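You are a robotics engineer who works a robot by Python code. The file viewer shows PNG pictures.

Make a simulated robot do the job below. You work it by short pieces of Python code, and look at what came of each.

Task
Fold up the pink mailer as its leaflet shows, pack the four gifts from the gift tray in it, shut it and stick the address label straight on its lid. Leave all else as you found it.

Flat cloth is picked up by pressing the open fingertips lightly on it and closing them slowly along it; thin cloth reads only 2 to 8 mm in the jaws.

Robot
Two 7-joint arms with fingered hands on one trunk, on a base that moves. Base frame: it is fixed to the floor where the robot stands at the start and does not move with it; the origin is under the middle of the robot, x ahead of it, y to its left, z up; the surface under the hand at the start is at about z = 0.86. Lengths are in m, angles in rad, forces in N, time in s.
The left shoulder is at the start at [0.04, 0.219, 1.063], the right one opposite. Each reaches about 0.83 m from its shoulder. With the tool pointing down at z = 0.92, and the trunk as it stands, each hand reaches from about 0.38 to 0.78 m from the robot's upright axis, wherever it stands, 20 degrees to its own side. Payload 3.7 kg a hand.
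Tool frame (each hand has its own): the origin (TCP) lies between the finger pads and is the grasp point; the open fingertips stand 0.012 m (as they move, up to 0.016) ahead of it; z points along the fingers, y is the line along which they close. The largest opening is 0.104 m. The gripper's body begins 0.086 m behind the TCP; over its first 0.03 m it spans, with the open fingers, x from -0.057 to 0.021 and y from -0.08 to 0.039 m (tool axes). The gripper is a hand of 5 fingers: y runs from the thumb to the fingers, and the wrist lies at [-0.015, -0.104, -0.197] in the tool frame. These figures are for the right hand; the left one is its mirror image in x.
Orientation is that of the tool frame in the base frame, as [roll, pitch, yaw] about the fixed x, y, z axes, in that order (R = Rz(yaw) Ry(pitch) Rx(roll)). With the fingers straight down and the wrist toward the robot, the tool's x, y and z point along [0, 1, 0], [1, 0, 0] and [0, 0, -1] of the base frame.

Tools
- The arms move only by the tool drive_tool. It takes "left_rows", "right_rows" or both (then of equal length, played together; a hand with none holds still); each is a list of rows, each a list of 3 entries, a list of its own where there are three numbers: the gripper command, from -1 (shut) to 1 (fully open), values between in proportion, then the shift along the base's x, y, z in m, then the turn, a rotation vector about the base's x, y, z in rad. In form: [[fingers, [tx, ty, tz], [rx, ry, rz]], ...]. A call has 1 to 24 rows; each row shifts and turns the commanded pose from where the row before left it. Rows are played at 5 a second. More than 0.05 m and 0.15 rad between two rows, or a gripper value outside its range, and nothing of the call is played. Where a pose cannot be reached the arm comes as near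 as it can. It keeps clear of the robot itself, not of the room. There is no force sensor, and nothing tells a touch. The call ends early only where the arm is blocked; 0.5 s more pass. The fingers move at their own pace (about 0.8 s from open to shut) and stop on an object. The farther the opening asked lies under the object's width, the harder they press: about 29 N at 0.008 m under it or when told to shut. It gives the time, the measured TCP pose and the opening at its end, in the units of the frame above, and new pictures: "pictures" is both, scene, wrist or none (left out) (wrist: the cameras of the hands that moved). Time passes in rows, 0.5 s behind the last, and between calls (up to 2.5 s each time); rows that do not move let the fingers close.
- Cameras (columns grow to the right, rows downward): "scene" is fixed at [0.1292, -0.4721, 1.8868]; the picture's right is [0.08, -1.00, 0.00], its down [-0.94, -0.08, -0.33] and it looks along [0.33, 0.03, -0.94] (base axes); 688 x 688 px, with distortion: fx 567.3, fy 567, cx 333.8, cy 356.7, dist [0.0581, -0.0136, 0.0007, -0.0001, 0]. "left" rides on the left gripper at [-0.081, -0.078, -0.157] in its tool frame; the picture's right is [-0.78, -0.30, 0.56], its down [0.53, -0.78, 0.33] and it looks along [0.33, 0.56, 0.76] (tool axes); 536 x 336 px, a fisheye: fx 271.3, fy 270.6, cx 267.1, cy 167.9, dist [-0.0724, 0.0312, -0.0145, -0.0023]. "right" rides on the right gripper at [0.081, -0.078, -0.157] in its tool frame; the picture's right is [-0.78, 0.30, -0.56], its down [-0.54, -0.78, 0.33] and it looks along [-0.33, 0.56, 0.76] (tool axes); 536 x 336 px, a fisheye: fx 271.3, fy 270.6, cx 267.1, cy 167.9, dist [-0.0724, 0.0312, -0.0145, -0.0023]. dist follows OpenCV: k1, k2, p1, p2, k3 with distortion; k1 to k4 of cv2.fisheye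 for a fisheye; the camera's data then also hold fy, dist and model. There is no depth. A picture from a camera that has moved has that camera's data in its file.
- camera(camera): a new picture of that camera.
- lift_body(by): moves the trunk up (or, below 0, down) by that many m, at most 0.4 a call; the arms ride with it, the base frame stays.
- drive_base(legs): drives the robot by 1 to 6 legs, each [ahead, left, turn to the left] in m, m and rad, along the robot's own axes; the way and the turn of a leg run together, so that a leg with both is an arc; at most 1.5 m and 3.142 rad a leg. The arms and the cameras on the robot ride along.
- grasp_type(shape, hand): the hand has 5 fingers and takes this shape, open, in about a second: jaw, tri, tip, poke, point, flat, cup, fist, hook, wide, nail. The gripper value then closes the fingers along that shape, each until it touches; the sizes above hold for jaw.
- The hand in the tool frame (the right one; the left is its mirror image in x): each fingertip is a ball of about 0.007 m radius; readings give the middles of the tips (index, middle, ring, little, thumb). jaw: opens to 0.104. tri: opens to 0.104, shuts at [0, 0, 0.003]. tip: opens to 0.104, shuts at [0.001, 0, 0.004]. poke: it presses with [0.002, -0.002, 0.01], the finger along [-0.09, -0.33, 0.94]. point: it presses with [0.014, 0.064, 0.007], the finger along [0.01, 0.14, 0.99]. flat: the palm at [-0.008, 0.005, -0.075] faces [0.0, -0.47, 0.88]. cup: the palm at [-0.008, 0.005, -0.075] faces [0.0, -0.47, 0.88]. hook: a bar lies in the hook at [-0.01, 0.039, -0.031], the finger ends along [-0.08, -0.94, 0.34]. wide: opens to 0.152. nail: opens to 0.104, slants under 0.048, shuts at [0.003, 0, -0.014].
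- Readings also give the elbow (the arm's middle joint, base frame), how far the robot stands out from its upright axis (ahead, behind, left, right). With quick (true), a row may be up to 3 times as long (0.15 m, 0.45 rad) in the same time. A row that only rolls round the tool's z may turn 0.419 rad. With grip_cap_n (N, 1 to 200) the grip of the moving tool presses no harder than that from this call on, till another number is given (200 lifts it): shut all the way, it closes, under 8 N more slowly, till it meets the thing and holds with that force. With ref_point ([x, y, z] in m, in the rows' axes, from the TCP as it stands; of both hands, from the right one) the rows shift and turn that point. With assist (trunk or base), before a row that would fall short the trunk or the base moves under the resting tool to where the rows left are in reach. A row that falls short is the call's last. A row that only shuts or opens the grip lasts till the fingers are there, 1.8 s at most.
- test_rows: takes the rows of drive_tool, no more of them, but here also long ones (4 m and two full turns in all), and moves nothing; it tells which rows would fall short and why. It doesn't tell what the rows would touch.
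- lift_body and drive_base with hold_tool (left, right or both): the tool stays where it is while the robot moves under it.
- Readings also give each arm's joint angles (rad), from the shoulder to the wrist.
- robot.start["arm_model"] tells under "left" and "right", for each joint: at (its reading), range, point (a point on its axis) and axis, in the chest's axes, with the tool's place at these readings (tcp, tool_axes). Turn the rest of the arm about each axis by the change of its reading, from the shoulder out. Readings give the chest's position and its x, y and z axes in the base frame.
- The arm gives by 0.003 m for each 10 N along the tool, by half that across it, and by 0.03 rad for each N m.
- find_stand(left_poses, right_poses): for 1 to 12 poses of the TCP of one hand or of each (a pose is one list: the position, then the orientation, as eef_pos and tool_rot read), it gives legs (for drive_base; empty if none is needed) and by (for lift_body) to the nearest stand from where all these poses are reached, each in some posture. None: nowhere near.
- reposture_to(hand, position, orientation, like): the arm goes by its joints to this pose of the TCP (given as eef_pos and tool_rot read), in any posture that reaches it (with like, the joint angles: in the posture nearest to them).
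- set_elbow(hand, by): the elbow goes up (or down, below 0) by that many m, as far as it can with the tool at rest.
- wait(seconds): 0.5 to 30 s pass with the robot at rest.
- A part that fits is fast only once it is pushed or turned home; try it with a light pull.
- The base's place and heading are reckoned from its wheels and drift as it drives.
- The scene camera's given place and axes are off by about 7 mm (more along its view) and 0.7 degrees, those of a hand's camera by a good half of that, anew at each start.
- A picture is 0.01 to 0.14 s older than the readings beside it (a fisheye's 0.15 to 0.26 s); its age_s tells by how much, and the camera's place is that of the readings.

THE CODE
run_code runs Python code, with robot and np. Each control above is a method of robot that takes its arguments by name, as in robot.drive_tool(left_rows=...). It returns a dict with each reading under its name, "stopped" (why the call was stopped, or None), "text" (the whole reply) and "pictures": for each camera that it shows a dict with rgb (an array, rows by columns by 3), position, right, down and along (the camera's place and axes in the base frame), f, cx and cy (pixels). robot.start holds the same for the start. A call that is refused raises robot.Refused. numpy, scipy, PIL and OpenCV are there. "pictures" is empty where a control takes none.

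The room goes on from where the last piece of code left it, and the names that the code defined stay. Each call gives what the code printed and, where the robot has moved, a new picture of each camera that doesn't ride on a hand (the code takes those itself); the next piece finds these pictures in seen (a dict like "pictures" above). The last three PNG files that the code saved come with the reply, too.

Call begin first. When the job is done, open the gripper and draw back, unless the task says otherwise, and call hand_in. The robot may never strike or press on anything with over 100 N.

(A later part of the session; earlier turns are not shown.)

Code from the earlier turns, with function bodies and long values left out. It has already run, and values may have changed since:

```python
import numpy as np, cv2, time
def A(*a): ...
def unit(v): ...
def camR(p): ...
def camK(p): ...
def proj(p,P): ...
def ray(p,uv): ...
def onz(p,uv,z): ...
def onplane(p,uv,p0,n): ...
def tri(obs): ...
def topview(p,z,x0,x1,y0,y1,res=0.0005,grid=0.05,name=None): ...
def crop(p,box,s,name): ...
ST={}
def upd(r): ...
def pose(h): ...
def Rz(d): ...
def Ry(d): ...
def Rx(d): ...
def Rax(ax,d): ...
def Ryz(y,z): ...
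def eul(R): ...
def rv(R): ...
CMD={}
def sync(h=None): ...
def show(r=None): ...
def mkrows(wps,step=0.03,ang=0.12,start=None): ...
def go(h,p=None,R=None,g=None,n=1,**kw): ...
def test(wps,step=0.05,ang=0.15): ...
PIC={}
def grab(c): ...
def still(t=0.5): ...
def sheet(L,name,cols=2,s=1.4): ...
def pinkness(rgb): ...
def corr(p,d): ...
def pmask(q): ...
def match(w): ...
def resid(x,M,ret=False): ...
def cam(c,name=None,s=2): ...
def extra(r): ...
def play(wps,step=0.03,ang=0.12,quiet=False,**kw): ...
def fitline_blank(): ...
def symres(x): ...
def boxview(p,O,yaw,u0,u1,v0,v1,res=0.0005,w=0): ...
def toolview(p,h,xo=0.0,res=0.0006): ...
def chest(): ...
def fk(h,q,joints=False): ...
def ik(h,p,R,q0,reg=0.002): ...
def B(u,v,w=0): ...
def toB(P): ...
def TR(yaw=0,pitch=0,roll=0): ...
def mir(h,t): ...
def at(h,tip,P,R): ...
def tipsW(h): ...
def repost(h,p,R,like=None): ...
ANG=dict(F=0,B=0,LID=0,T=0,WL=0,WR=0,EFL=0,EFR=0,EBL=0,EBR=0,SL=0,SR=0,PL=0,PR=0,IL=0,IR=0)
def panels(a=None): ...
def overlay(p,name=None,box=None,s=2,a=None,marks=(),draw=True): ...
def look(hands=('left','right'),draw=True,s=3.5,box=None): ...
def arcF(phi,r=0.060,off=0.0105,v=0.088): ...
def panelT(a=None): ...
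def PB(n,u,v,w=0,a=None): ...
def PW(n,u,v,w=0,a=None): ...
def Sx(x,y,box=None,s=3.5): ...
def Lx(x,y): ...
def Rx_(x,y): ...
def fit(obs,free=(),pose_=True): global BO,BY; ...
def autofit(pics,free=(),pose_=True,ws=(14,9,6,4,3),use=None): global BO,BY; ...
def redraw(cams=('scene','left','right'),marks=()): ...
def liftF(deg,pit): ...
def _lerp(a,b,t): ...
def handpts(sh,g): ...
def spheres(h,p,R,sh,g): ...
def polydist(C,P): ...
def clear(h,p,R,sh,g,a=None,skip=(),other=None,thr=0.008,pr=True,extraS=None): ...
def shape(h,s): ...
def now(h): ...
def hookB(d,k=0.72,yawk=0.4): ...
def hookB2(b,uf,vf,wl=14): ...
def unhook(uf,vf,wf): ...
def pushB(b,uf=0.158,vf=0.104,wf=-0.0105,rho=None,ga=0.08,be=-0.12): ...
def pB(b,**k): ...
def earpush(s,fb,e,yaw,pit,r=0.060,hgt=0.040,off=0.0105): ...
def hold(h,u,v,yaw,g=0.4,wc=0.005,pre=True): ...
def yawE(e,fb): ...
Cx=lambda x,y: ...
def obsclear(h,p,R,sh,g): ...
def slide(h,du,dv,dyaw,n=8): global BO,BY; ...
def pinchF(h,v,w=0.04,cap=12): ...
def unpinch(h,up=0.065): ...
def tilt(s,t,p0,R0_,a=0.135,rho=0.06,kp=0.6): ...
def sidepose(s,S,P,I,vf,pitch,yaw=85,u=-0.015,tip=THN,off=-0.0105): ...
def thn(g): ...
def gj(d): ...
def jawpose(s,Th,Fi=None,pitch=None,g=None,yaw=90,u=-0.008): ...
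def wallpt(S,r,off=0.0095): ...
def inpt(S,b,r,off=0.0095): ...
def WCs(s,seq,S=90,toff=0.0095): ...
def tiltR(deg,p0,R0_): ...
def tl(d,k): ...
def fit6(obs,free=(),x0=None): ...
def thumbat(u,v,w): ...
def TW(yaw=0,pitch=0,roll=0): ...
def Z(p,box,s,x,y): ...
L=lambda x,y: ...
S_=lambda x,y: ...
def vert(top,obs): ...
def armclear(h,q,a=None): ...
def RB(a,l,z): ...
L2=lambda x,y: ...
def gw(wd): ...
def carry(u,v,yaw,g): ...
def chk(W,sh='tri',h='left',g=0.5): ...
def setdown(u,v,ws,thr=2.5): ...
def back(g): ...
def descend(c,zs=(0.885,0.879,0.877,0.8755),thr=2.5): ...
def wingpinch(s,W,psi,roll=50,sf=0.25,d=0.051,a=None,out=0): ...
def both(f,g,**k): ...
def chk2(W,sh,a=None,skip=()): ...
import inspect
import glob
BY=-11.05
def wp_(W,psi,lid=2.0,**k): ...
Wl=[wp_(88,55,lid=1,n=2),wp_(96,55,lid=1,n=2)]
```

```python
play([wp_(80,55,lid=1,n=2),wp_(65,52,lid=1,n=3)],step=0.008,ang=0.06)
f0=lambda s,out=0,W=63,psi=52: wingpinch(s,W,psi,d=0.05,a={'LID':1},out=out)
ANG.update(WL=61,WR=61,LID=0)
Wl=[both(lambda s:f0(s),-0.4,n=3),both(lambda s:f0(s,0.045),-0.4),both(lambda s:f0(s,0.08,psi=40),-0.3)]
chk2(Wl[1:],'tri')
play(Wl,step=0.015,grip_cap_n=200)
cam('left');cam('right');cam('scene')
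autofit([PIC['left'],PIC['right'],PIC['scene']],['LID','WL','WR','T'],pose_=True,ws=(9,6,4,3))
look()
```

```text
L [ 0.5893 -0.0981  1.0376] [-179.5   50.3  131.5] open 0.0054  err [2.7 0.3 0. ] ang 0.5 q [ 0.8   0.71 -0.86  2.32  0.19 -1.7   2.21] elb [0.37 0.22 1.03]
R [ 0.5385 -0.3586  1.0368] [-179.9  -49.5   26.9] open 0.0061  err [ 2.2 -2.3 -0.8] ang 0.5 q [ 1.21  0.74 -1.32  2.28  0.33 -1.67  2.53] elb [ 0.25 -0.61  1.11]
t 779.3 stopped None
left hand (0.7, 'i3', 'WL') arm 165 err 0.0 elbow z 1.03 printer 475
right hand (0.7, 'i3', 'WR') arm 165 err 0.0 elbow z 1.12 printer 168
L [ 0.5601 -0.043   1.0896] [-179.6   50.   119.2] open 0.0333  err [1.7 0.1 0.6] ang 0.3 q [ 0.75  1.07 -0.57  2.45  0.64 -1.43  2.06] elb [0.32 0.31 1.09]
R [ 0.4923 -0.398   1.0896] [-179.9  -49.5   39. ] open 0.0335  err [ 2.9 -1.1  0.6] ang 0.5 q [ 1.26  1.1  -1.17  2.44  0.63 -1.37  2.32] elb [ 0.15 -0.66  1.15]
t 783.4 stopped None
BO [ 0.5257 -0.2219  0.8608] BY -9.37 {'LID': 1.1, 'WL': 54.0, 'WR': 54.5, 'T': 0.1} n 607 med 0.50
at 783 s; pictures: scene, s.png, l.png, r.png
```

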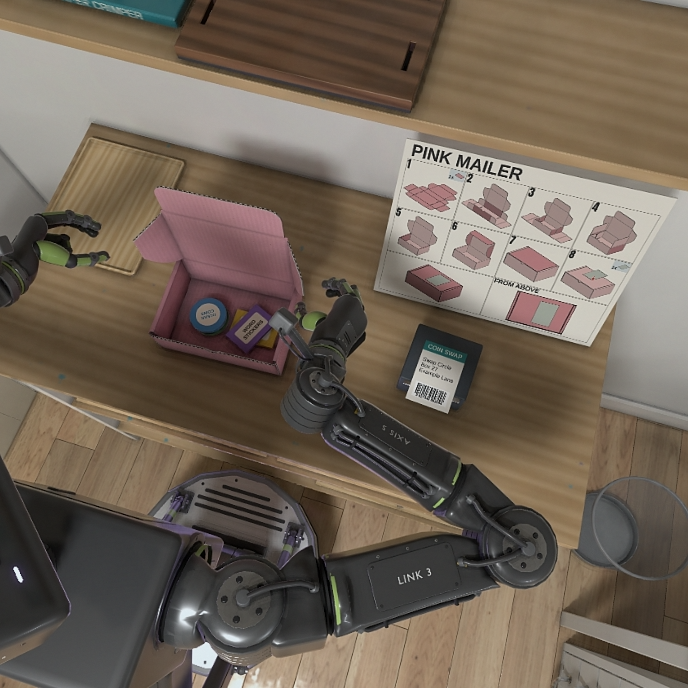

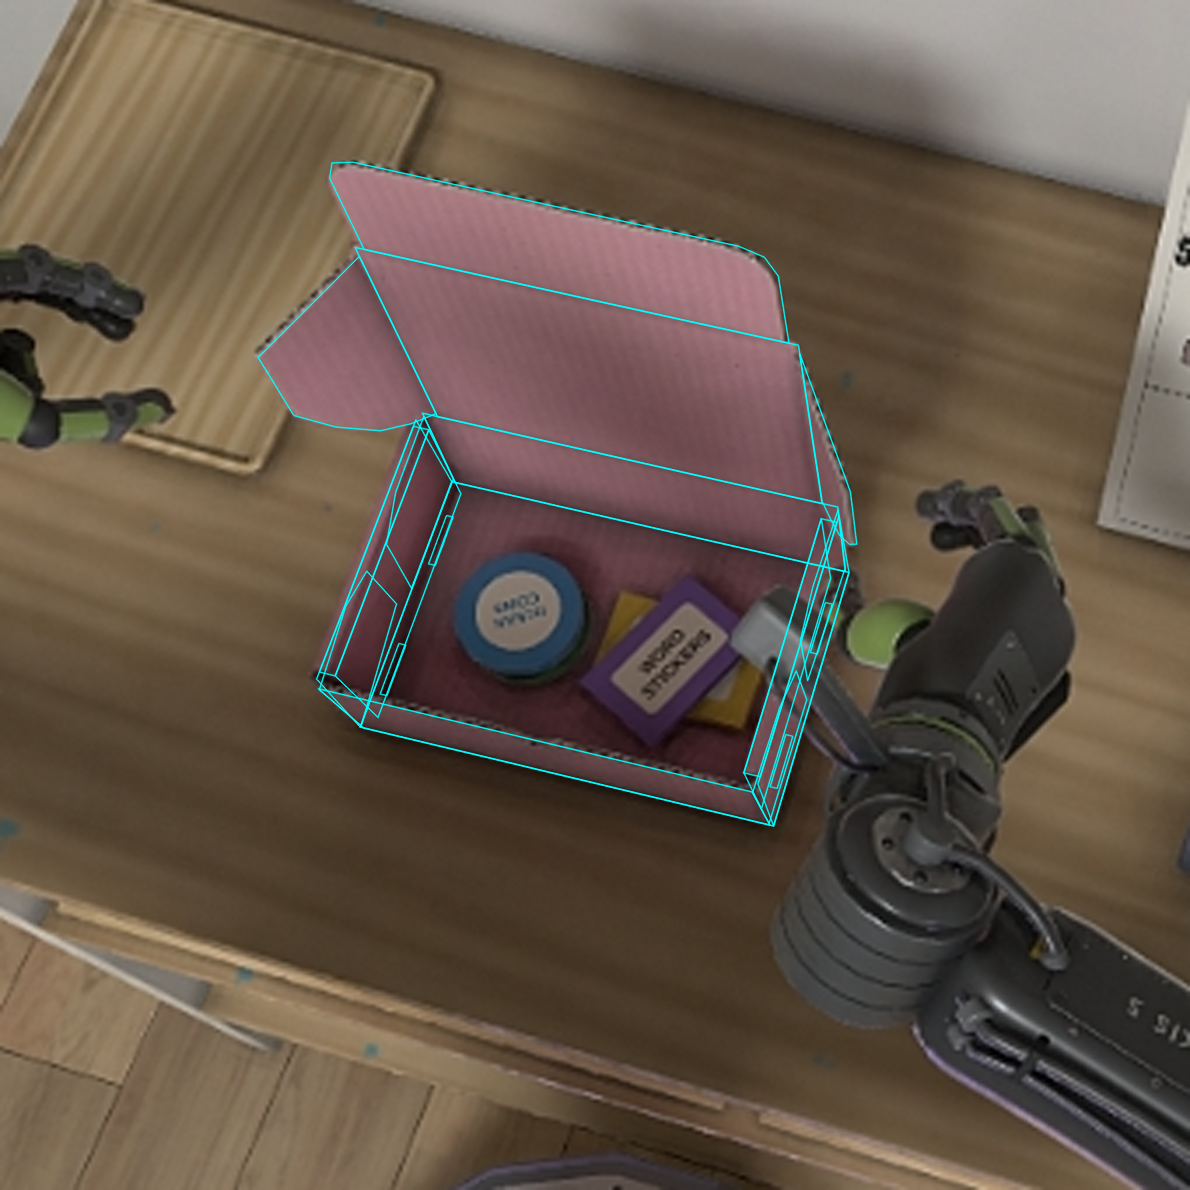

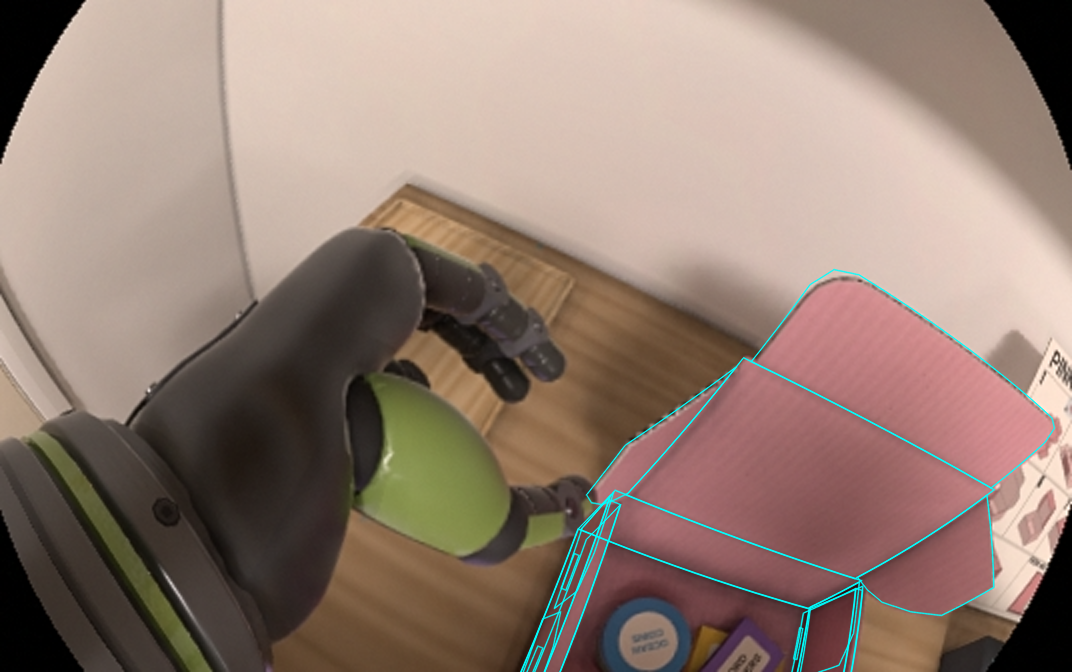

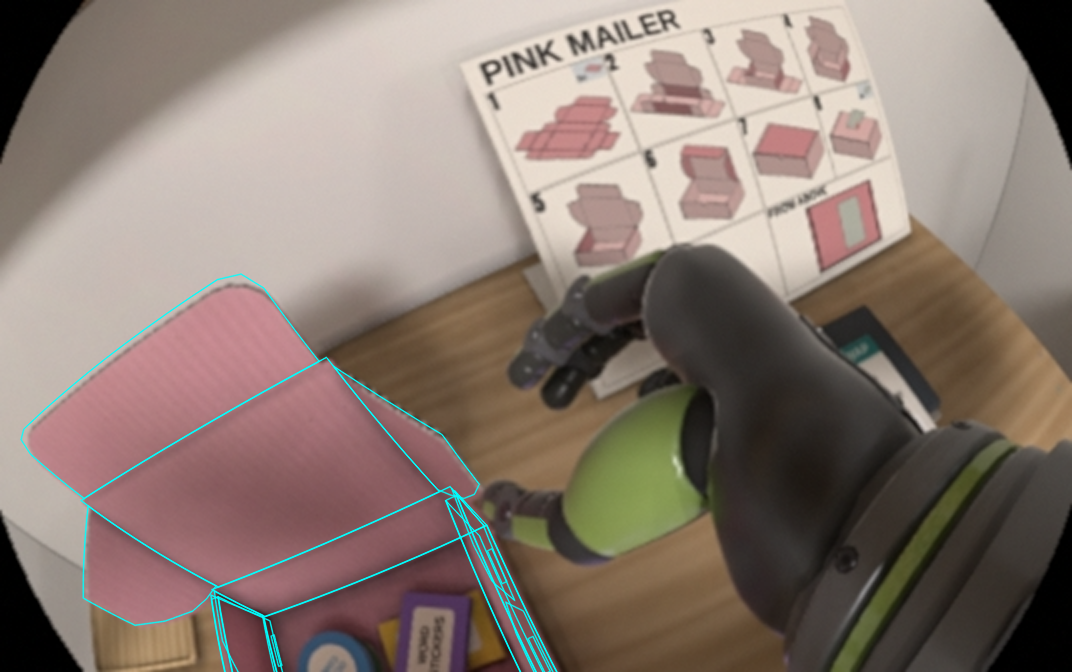

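```python
def tuckpinch(T,lid,pitch,d=0.052,v=0,out=0,yaw=0,roll=0):
    C=PB('T',0.300+d,v,-0.0015,{'T':T,'LID':lid}); R=TR(yaw,pitch,roll)
    return B(*C)-R[:,2]*(0.003+out),R
print(np.round(TR(0,30,0),2))
seq=[(0,1,5,0.06),(0,1,5,0),(4,4,20,0),(12,4,30,0),(25,4,40,0),(50,4,55,0),(75,4,68,0),(105,4,80,0)]
for hh in('right','left'):
    q=ST[hh+'_joint angles']
    for T,l,pt,o in seq:
        p,R=tuckpinch(T,l,pt,out=o); q,e,ea,elb=ik(hh,p,R,q)
        a={'T':T,'LID':l}
        print(hh,T,np.round(toB(p),3),'err %.3f %.3f'%(e,ea),np.round(q,2),np.round(elb,2),armclear(hh,q,a)[0],clear(hh,p,R,'tri',-0.9,a,skip=('t3','i3','m3'),thr=0.03,pr=False)[:2])
print([j['range'] for j in robot.start['arm_model']['right']['joints']] if 'joints' in robot.start['arm_model']['right'] else robot.start['arm_model']['right'])
```

```text
[[ 0.16  0.85  0.49]
 [ 0.99 -0.14 -0.08]
 [ 0.    0.5  -0.87]]
right 0 [0.087 0.    0.337] err 0.000 0.000 [ 1.81  0.19 -1.26  1.41  1.07 -1.66  1.09] [ 0.35 -0.46  1.27] 198 []
right 0 [ 0.092 -0.     0.278] err 0.000 0.000 [ 1.7   0.22 -1.31  1.5   0.99 -1.6   1.16] [ 0.35 -0.47  1.24] 156 [(3.8, 't2', 'T'), (7.8, 'i2', 'T')]
right 4 [0.077 0.    0.278] err 0.000 0.000 [ 1.67  0.29 -1.38  1.79  0.73 -1.6   1.36] [ 0.35 -0.49  1.23] 158 [(5.8, 'i2', 'T'), (6.0, 't2', 'T')]
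right 12 [ 0.07  -0.     0.277] err 0.000 0.000 [ 1.65  0.32 -1.44  1.93  0.53 -1.63  1.47] [ 0.34 -0.5   1.22] 158 [(5.2, 'i2', 'T'), (6.6, 't2', 'T')]
right 25 [0.058 0.    0.273] err 0.000 0.000 [ 1.63  0.32 -1.54  2.05  0.3  -1.69  1.58] [ 0.34 -0.5   1.21] 155 [(5.7, 't2', 'T'), (6.0, 'i2', 'T')]
right 50 [0.039 0.    0.259] err 0.000 0.000 [ 1.58  0.3  -1.74  2.14 -0.09 -1.82  1.71] [ 0.35 -0.5   1.19] 143 [(3.0, 't2', 'T'), (8.4, 'i2', 'T')]
right 75 [0.028 0.    0.239] err 0.000 0.000 [ 1.52  0.25 -1.95  2.11 -0.42 -1.93  1.8 ] [ 0.35 -0.48  1.17] 128 [(0.0, 't2', 'T'), (10.7, 'i2', 'T')]
right 105 [0.027 0.    0.211] err 0.000 0.000 [ 1.4   0.21 -2.08  1.96 -0.74 -1.99  1.85] [ 0.35 -0.47  1.13] 71 [(-2.6, 't2', 'T'), (12.4, 'i2', 'T')]
left 0 [0.087 0.    0.337] err 0.000 0.000 [ 1.68  0.19 -1.06  1.46  0.89 -1.83  1.05] [0.46 0.05 1.24] 178 []
left 0 [ 0.092 -0.     0.278] err 0.000 0.000 [ 1.56  0.23 -1.12  1.55  0.83 -1.76  1.11] [0.46 0.06 1.2 ] 143 [(3.8, 't2', 'T'), (7.8, 'i2', 'T')]
left 4 [0.077 0.    0.278] err 0.000 0.000 [ 1.52  0.3  -1.2   1.83  0.59 -1.76  1.26] [0.46 0.08 1.18] 145 [(5.8, 'i2', 'T'), (6.0, 't2', 'T')]
left 12 [ 0.07  -0.     0.277] err 0.000 0.000 [ 1.5   0.33 -1.28  1.96  0.41 -1.76  1.35] [0.46 0.09 1.17] 146 [(5.2, 'i2', 'T'), (6.6, 't2', 'T')]
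left 25 [0.058 0.    0.273] err 0.000 0.000 [ 1.47  0.35 -1.38  2.08  0.19 -1.79  1.43] [0.46 0.09 1.16] 143 [(5.7, 't2', 'T'), (6.0, 'i2', 'T')]
left 50 [0.039 0.    0.259] err 0.000 0.000 [ 1.42  0.35 -1.6   2.17 -0.2  -1.86  1.55] [0.46 0.09 1.15] 136 [(3.0, 't2', 'T'), (8.4, 'i2', 'T')]
left 75 [0.028 0.    0.239] err 0.000 0.000 [ 1.38  0.32 -1.82  2.14 -0.55 -1.93  1.64] [0.46 0.09 1.13] 127 [(0.0, 't2', 'T'), (10.7, 'i2', 'T')]
left 105 [0.027 0.    0.211] err 0.000 0.000 [ 1.32  0.28 -1.99  1.99 -0.83 -1.98  1.75] [0.45 0.08 1.11] 71 [(-2.6, 't2', 'T'), (12.4, 'i2', 'T')]
{'at': [1.63677, 1.18979, -0.58119, 1.61216, 1.3624, -2.01289, 0.27035], 'range': [[-1.15192, 2.96706], [-0.40143, 2.56563], [-2.56563, 2.56563], [0.03491, 2.51327], [-2.86234, 2.86234], [-2.00713, 2.00713], [-3.00197, 3.00197]], 'point': [[0.0383, -0.1485, 0.0009], [0.0383, -0.2171, 0.0011], [0.0736, -0.3054, 0.0036], [0.165, -0.5074, 0.027], [0.2136, -0.5029, 0.1094], [0.3005, -0.4543, 0.2818], [0.3337, -0.4544, 0.238]], 'axis': [[0.0, -1.0, 0.002], [0.0676, -0.002, -0.9977], [0.371, -0.9282, 0.027], [-0.8112, -0.3098, 0.4959], [0.4363, 0.2441, 0.8661], [0.2132, -0.9631, 0.164], [0.6035, -0.0022, -0.7974]], 'slides': [False, False, False, False, False, False, False], 'tcp': [0.4054, -0.4399, 0.0848], 'tool_axes': [[-0.0002, 1.0, -0.003], [1.0, 0.0002, 0.0021], [0.0021, -0.003, -1.0]]}
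at 783 s; pictures: none, as the robot has not moved
```

```python
hh='right'
print(np.round(Rz(-BY)@TR(0,80,15),2))
q=ST[hh+'_joint angles']
for T,l,pt,o in seq:
    p,R=tuckpinch(T,l,pt,out=o,roll=15); q,e,ea,elb=ik(hh,p,R,q)
    a={'T':T,'LID':l}
    print(hh,T,np.round(toB(p),3),'err %.3f %.3f'%(e,ea),np.round(q,2),np.round(elb,2),armclear(hh,q,a)[0],clear(hh,p,R,'tri',-0.9,a,skip=('t3','i3','m3'),thr=0.03,pr=False)[:2], 'wrist',np.round(p+R@A(-.015,-.104,-.197),3))
pl,Rl=CMD['left']; pr_,Rr=CMD['right']
Wl=[{'right':(B(0.03,-0.17,0.32),TR(-15,10,30),-0.3),'left':(B(0.0,0.21,0.25),TR(20,10,-40),-0.3)},{'right':tuckpinch(0,1,8,out=0.055,roll=15)+(-0.3,),'left':(B(0.0,0.21,0.25),TR(20,10,-40),-0.3)}]
test(Wl); chk2(Wl,'tri')
```

```text
[[-0.25  0.17  0.95]
 [ 0.97 -0.    0.26]
 [ 0.04  0.98 -0.17]]
right 0 [ 0.087 -0.016  0.335] err 0.000 0.000 [ 1.71  0.36 -1.17  1.56  1.13 -1.5   1.18] [ 0.33 -0.52  1.24] 193 [] wrist [ 0.48  -0.297  1.373]
right 0 [ 0.092 -0.001  0.277] err 0.000 0.000 [ 1.62  0.35 -1.23  1.61  1.03 -1.42  1.24] [ 0.34 -0.51  1.21] 147 [(3.7, 't2', 'T'), (7.6, 'i2', 'T')] wrist [ 0.488 -0.283  1.315]
right 4 [ 0.078 -0.001  0.278] err 0.000 0.000 [ 1.56  0.43 -1.27  1.88  0.72 -1.4   1.41] [ 0.33 -0.53  1.2 ] 149 [(5.4, 'i2', 'T'), (5.9, 't2', 'T')] wrist [ 0.432 -0.274  1.278]
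right 12 [ 0.07  -0.001  0.276] err 0.000 0.000 [ 1.51  0.46 -1.32  2.01  0.49 -1.4   1.5 ] [ 0.32 -0.54  1.18] 150 [(4.8, 'i2', 'T'), (6.4, 't2', 'T')] wrist [ 0.403 -0.269  1.247]
right 25 [ 0.058 -0.001  0.273] err 0.000 0.000 [ 1.46  0.48 -1.39  2.13  0.22 -1.42  1.58] [ 0.32 -0.55  1.16] 149 [(5.6, 't2', 'T'), (5.7, 'i2', 'T')] wrist [ 0.375 -0.264  1.209]
right 50 [ 0.04  -0.001  0.259] err 0.000 0.000 [ 1.35  0.5  -1.54  2.22 -0.25 -1.47  1.67] [ 0.31 -0.55  1.13] 146 [(2.9, 't2', 'T'), (8.3, 'i2', 'T')] wrist [ 0.344 -0.259  1.141]
right 75 [ 0.028 -0.001  0.239] err 0.000 0.000 [ 1.25  0.49 -1.7   2.18 -0.67 -1.49  1.76] [ 0.3  -0.55  1.1 ] 119 [(-0.2, 't2', 'T'), (9.4, 'r2', 'T')] wrist [ 0.334 -0.257  1.073]
right 105 [ 0.028 -0.001  0.211] err 0.000 0.000 [ 1.18  0.47 -1.84  2.03 -1.03 -1.52  1.9 ] [ 0.3  -0.54  1.08] 61 [(-2.9, 't2', 'T'), (12.5, 'r2', 'T')] wrist [ 0.343 -0.259  1.002]
every row is in reach
left fingertips at the last pose, as now bent (base frame): [[0.588, -0.019, 1.117], [0.588, -0.005, 1.107], [0.541, 0.037, 1.136], [0.538, 0.051, 1.133], [0.538, -0.021, 1.104]]
right fingertips at the last pose, as now bent (base frame): [[0.636, -0.246, 1.191], [0.634, -0.262, 1.187], [0.59, -0.287, 1.236], [0.587, -0.3, 1.238], [0.585, -0.248, 1.183]]
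left hand (40, '', '') arm 228 err 0.0 elbow z 1.09 printer 522
right hand (23.6, 'm3', 'T') arm 192 err 0.0 elbow z 1.16 printer 190
at 783 s; pictures: scene
```

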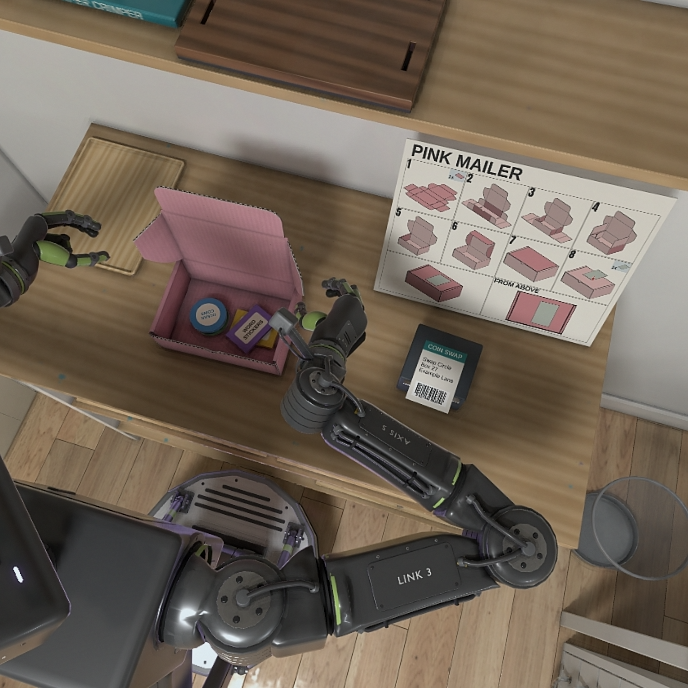

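```python
Wl[1]['right']=tuckpinch(0,1,12,out=0.042,roll=15)+(-0.3,)
chk2(Wl,'tri')
play(Wl,step=0.025)
cam('left');cam('right');cam('scene')
autofit([PIC['left'],PIC['right'],PIC['scene']],['LID','WL','WR','T'],pose_=True,ws=(6,4,3))
look()
```

```text
left hand (40, '', '') arm 228 err 0.0 elbow z 1.09 printer 522
right hand (16.1, 'm3', 'T') arm 183 err 0.0 elbow z 1.16 printer 190
L [ 0.5619 -0.014   1.1117] [167.3  39.6  92.5] open 0.0333  err [2.1 0.7 0.9] ang 0.4 q [ 0.79  1.31 -0.53  2.37  0.94 -1.09  1.6 ] elb [0.28 0.34 1.14]
R [ 0.607  -0.2473  1.1763] [168.  -14.5  83.7] open 0.0336  err [ 0.7 -0.3 -1.6] ang 0.5 q [ 1.73  0.42 -1.29  1.71  1.03 -1.4   1.31] elb [ 0.32 -0.53  1.24]
t 787.0 stopped None
BO [ 0.5259 -0.2215  0.8608] BY -9.39 {'LID': 1.0, 'WL': 54.2, 'WR': 59.4, 'T': -0.6} n 678 med 0.34
at 787 s; pictures: scene, s.png, l.png, r.png
```

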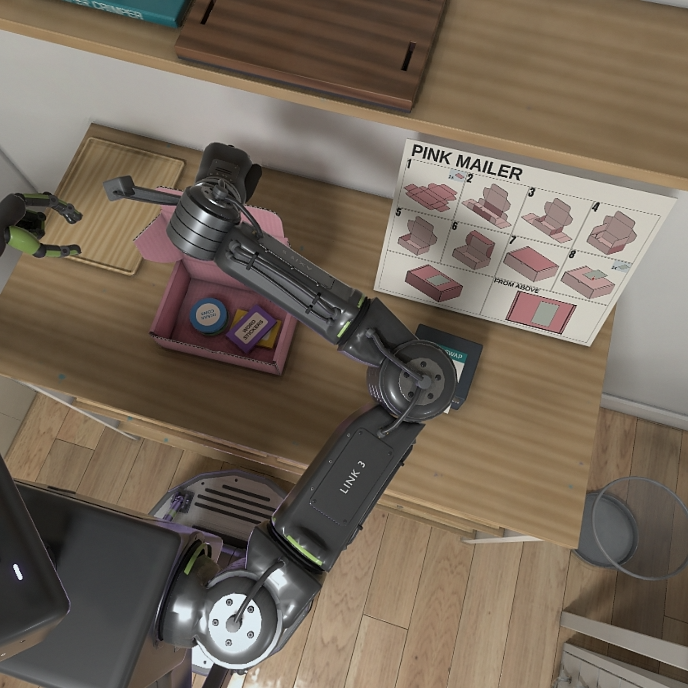

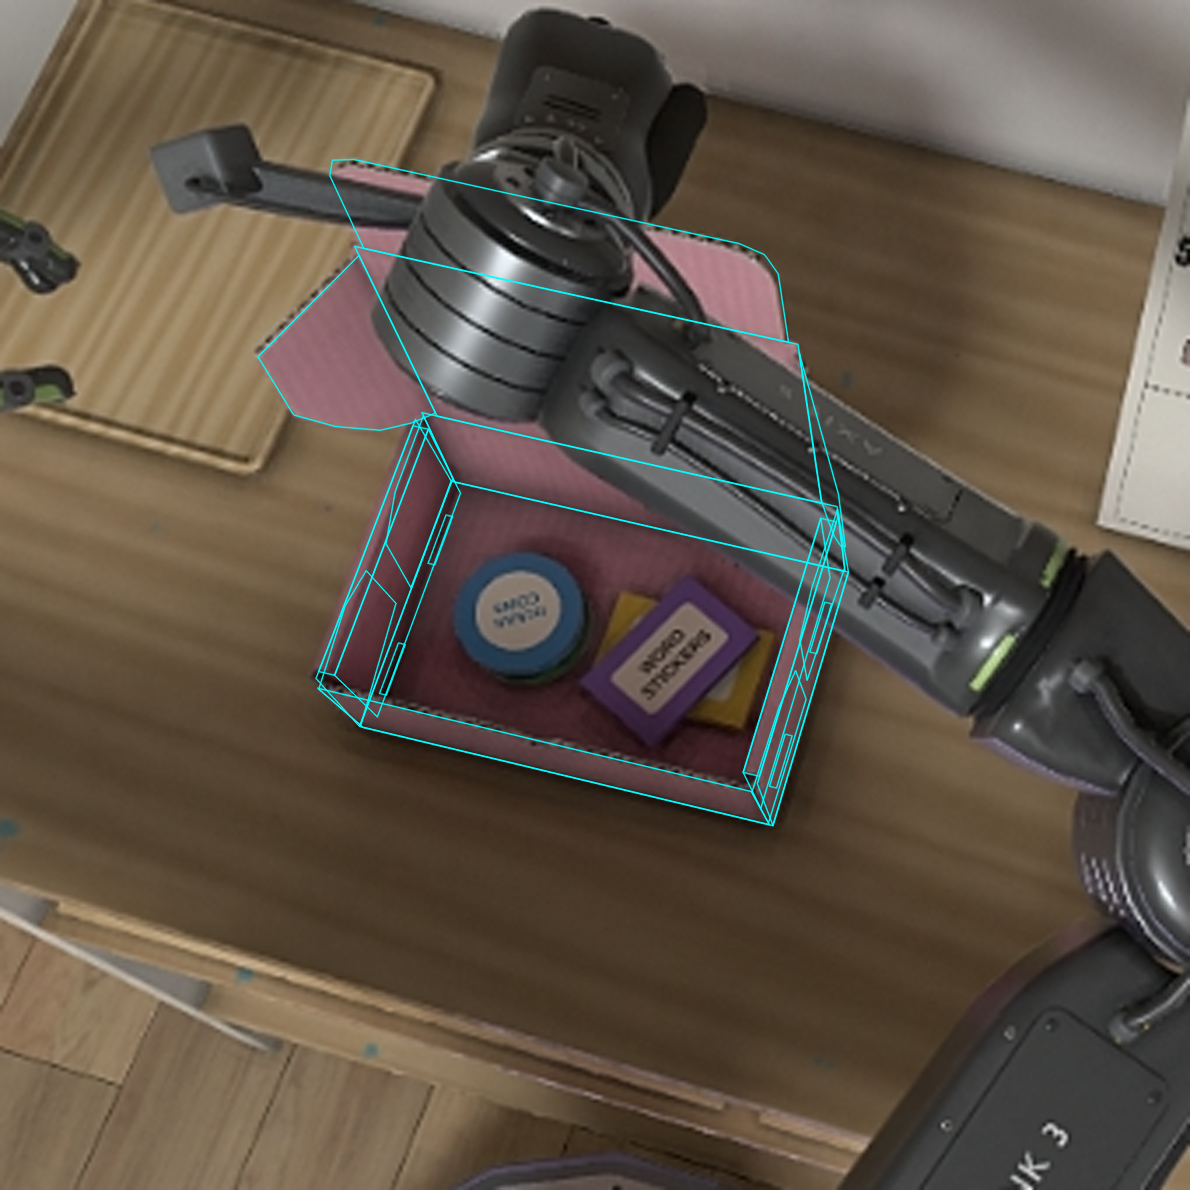

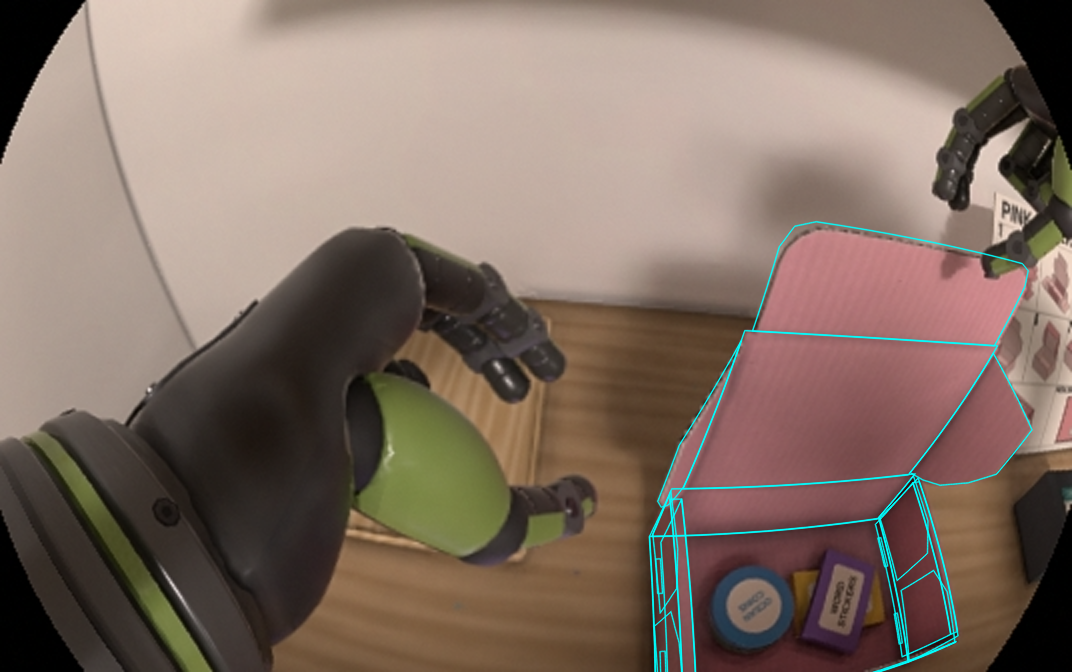

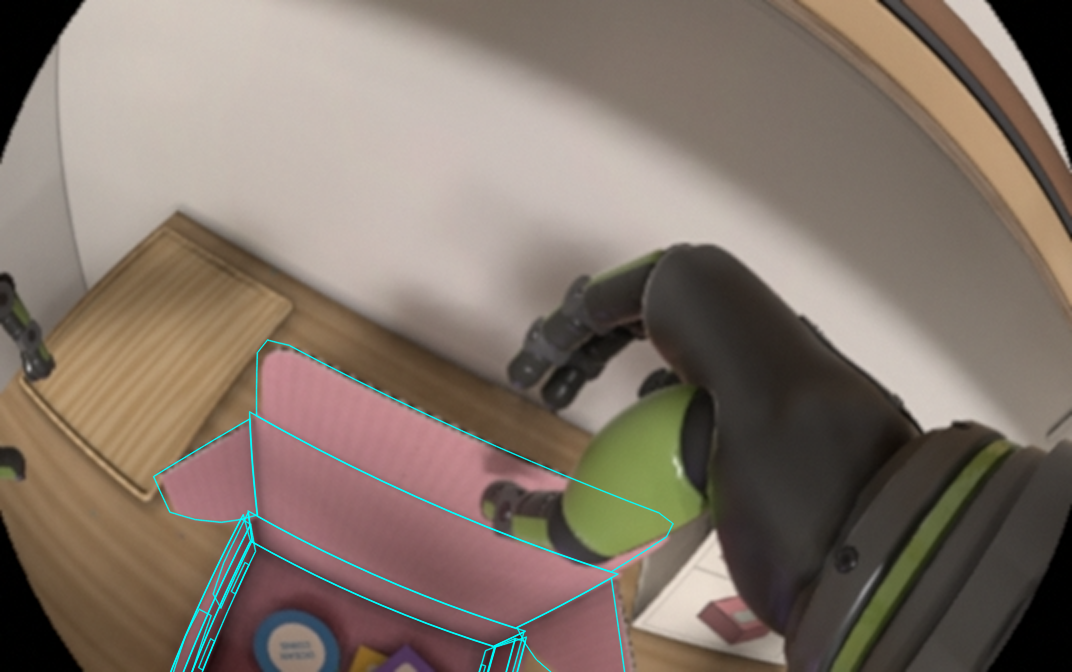

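```python
ANG.update(WR=55,T=0)
tp=lambda T,l,pt,g=-1,d=0.050,out=0,**k: dict({'right':tuckpinch(T,l,pt,d=d,roll=15,out=out)+(g,)},**k)
play([tp(0,1.5,10,-0.3),tp(0,1.5,10,-0.65,n=2),tp(0,1.5,10,-1,n=3)],step=0.012,grip_cap_n=200)
print(np.round(toB(tipsW('right')),4))
play([tp(3,4,20,n=2),tp(8,5,30,n=2),tp(16,5,38,n=2),tp(25,5,44,n=2)],step=0.006,ang=0.07)
print(np.round(toB(tipsW('right')),4))
ANG.update(T=20,LID=6)
cam('left');cam('right');cam('scene')
autofit([PIC['left'],PIC['right'],PIC['scene']],['LID','T'],pose_=False,ws=(14,9,6,4,3))
look()
```

```text
L [ 0.5623 -0.0136  1.1121] [167.4  39.7  92.6] open 0.0333  err [2.5 1.1 1.3] ang 0.5 q [ 0.8   1.31 -0.53  2.37  0.94 -1.09  1.6 ] elb [0.28 0.35 1.14]
R [ 0.6156 -0.2361  1.134 ] [169.9 -14.3  83.1] open 0.0019  err [ 0.6  0.9 -2.3] ang 0.5 q [ 1.66  0.39 -1.32  1.69  0.97 -1.36  1.34] elb [ 0.33 -0.53  1.22]
t 791.4 stopped None
[[ 0.0979  0.0123  0.2742]
 [ 0.0992 -0.0077  0.2691]
 [ 0.0758 -0.0397  0.3258]
 [ 0.074  -0.0522  0.3297]
 [ 0.0856  0.0026  0.272 ]]
L [ 0.5622 -0.0136  1.1121] [167.4  39.6  92.5] open 0.0333  err [2.4 1.1 1.3] ang 0.4 q [ 0.79  1.31 -0.53  2.36  0.94 -1.09  1.6 ] elb [0.28 0.35 1.14]
R [ 0.5832 -0.2328  1.1306] [135.7 -10.7  90.9] open 0.0029  err [ 2.7 -1.5 -0.6] ang 0.7 q [ 1.54  0.49 -1.52  2.15  0.15 -1.42  1.69] elb [ 0.31 -0.55  1.18]
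t 794.0 stopped None
[[ 0.0663  0.0063  0.2744]
 [ 0.0667 -0.0108  0.2698]
 [ 0.0171 -0.0421  0.3082]
 [ 0.0138 -0.0562  0.309 ]
 [ 0.0563 -0.0008  0.2665]]
BO [ 0.5259 -0.2215  0.8608] BY -9.39 {'LID': 4.2, 'T': 24.0} n 317 med 1.05
at 794 s; pictures: scene, s.png, l.png, r.png
```

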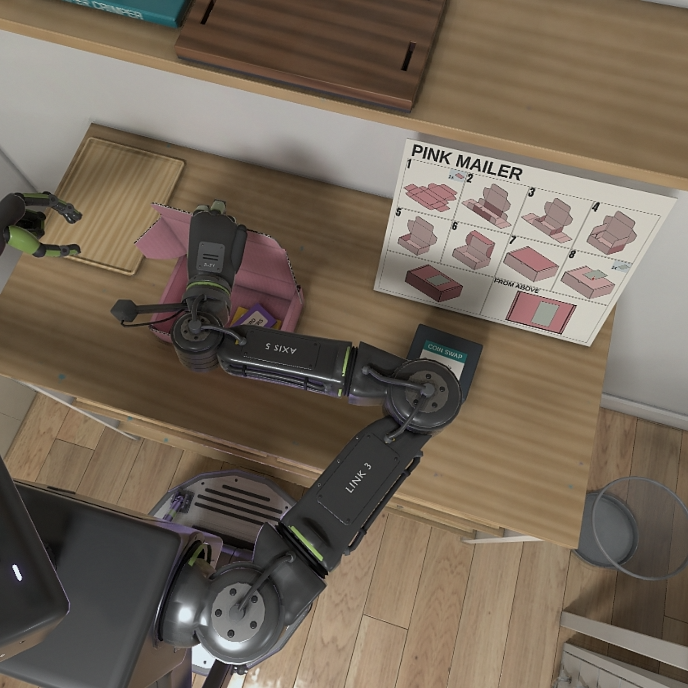

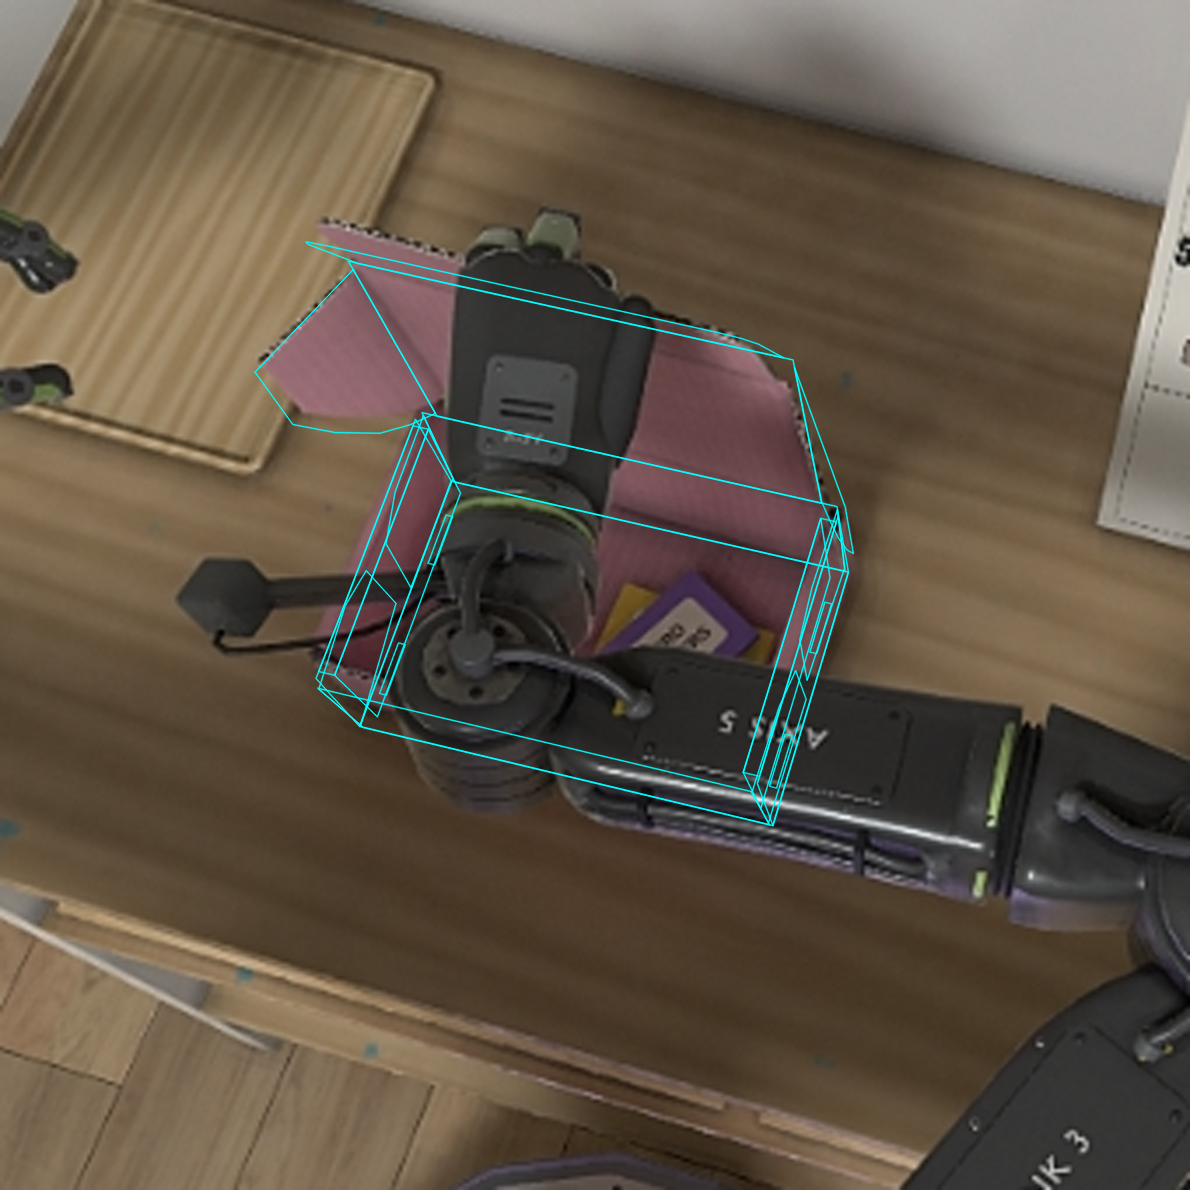

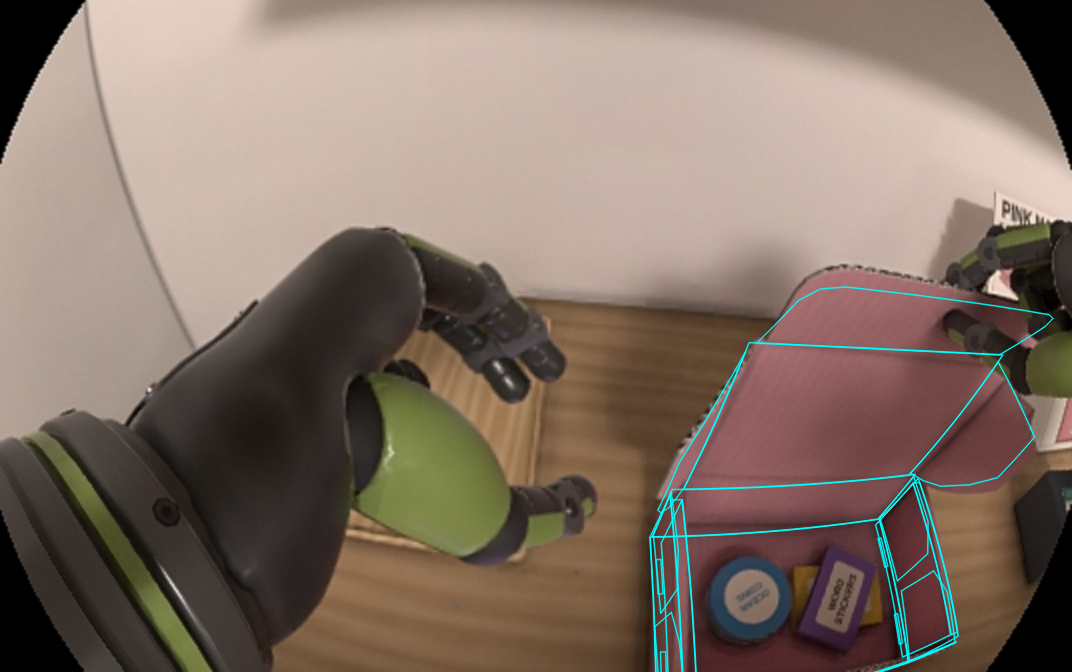

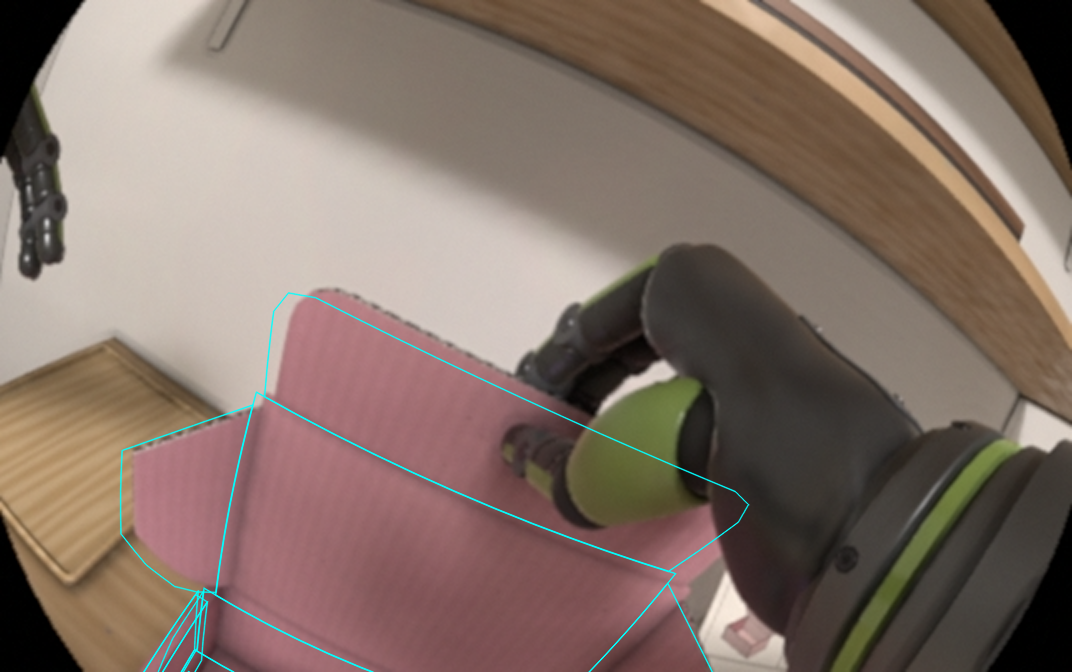

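```python
look(draw=False)
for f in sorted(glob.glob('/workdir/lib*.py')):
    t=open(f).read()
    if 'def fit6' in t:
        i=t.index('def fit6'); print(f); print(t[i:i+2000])
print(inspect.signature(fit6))
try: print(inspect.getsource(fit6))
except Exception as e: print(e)
t=open('/workdir/lib5.py').read(); print(t[:2500])
```

```text
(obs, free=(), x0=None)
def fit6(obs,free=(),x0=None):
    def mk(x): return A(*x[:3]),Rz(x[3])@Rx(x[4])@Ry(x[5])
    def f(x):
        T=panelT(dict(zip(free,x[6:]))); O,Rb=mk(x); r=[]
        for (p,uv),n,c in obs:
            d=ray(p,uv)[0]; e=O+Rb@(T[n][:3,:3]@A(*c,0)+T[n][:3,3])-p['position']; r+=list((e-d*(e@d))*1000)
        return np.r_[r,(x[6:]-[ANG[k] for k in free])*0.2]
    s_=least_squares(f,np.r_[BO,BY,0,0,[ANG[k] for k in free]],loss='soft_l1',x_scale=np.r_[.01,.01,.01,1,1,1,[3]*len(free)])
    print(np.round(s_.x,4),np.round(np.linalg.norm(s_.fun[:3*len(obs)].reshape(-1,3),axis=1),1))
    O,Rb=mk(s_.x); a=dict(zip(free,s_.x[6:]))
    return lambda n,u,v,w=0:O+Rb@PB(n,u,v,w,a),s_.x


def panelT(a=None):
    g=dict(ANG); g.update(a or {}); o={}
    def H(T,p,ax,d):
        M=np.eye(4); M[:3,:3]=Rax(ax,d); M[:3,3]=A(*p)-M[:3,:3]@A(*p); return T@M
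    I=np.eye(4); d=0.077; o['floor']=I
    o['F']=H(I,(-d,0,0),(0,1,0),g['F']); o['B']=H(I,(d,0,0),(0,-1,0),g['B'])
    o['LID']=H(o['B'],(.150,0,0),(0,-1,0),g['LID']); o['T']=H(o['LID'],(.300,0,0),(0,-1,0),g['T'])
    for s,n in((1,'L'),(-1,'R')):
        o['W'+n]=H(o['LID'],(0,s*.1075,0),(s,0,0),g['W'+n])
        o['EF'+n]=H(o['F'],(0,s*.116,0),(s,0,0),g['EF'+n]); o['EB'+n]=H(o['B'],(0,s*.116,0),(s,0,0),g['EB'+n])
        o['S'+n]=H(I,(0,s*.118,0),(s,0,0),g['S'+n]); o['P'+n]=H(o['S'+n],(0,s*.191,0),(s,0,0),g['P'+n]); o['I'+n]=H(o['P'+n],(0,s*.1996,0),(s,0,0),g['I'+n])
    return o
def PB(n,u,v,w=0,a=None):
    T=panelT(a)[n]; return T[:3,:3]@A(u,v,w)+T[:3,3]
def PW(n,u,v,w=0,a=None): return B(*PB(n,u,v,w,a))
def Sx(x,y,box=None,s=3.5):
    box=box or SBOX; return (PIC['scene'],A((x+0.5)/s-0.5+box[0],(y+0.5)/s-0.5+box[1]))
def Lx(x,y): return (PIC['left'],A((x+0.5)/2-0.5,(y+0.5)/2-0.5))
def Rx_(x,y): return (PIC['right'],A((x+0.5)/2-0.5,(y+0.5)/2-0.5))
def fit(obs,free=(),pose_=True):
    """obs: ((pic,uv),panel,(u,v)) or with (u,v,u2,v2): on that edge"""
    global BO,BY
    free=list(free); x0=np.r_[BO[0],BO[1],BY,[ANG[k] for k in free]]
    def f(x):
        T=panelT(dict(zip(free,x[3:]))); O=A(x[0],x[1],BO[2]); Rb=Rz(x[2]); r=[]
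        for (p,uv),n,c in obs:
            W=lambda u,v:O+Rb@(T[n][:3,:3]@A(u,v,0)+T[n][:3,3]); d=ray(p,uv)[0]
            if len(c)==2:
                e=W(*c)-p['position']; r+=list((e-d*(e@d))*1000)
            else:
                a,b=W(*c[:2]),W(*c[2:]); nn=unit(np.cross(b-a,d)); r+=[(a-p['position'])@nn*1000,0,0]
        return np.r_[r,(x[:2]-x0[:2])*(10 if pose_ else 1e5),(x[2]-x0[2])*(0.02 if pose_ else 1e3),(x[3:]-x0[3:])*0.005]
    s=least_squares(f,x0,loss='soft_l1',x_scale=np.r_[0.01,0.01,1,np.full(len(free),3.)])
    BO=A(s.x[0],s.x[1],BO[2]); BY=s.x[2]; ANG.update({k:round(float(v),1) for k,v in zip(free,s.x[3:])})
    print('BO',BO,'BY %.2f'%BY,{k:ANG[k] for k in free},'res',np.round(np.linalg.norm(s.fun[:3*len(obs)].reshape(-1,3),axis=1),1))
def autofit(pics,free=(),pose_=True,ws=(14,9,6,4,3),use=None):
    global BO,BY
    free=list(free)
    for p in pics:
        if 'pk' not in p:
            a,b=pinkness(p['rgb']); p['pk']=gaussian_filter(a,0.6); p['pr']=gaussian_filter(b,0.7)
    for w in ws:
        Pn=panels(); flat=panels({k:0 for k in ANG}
at 794 s; pictures: s.png, l.png, r.png
```

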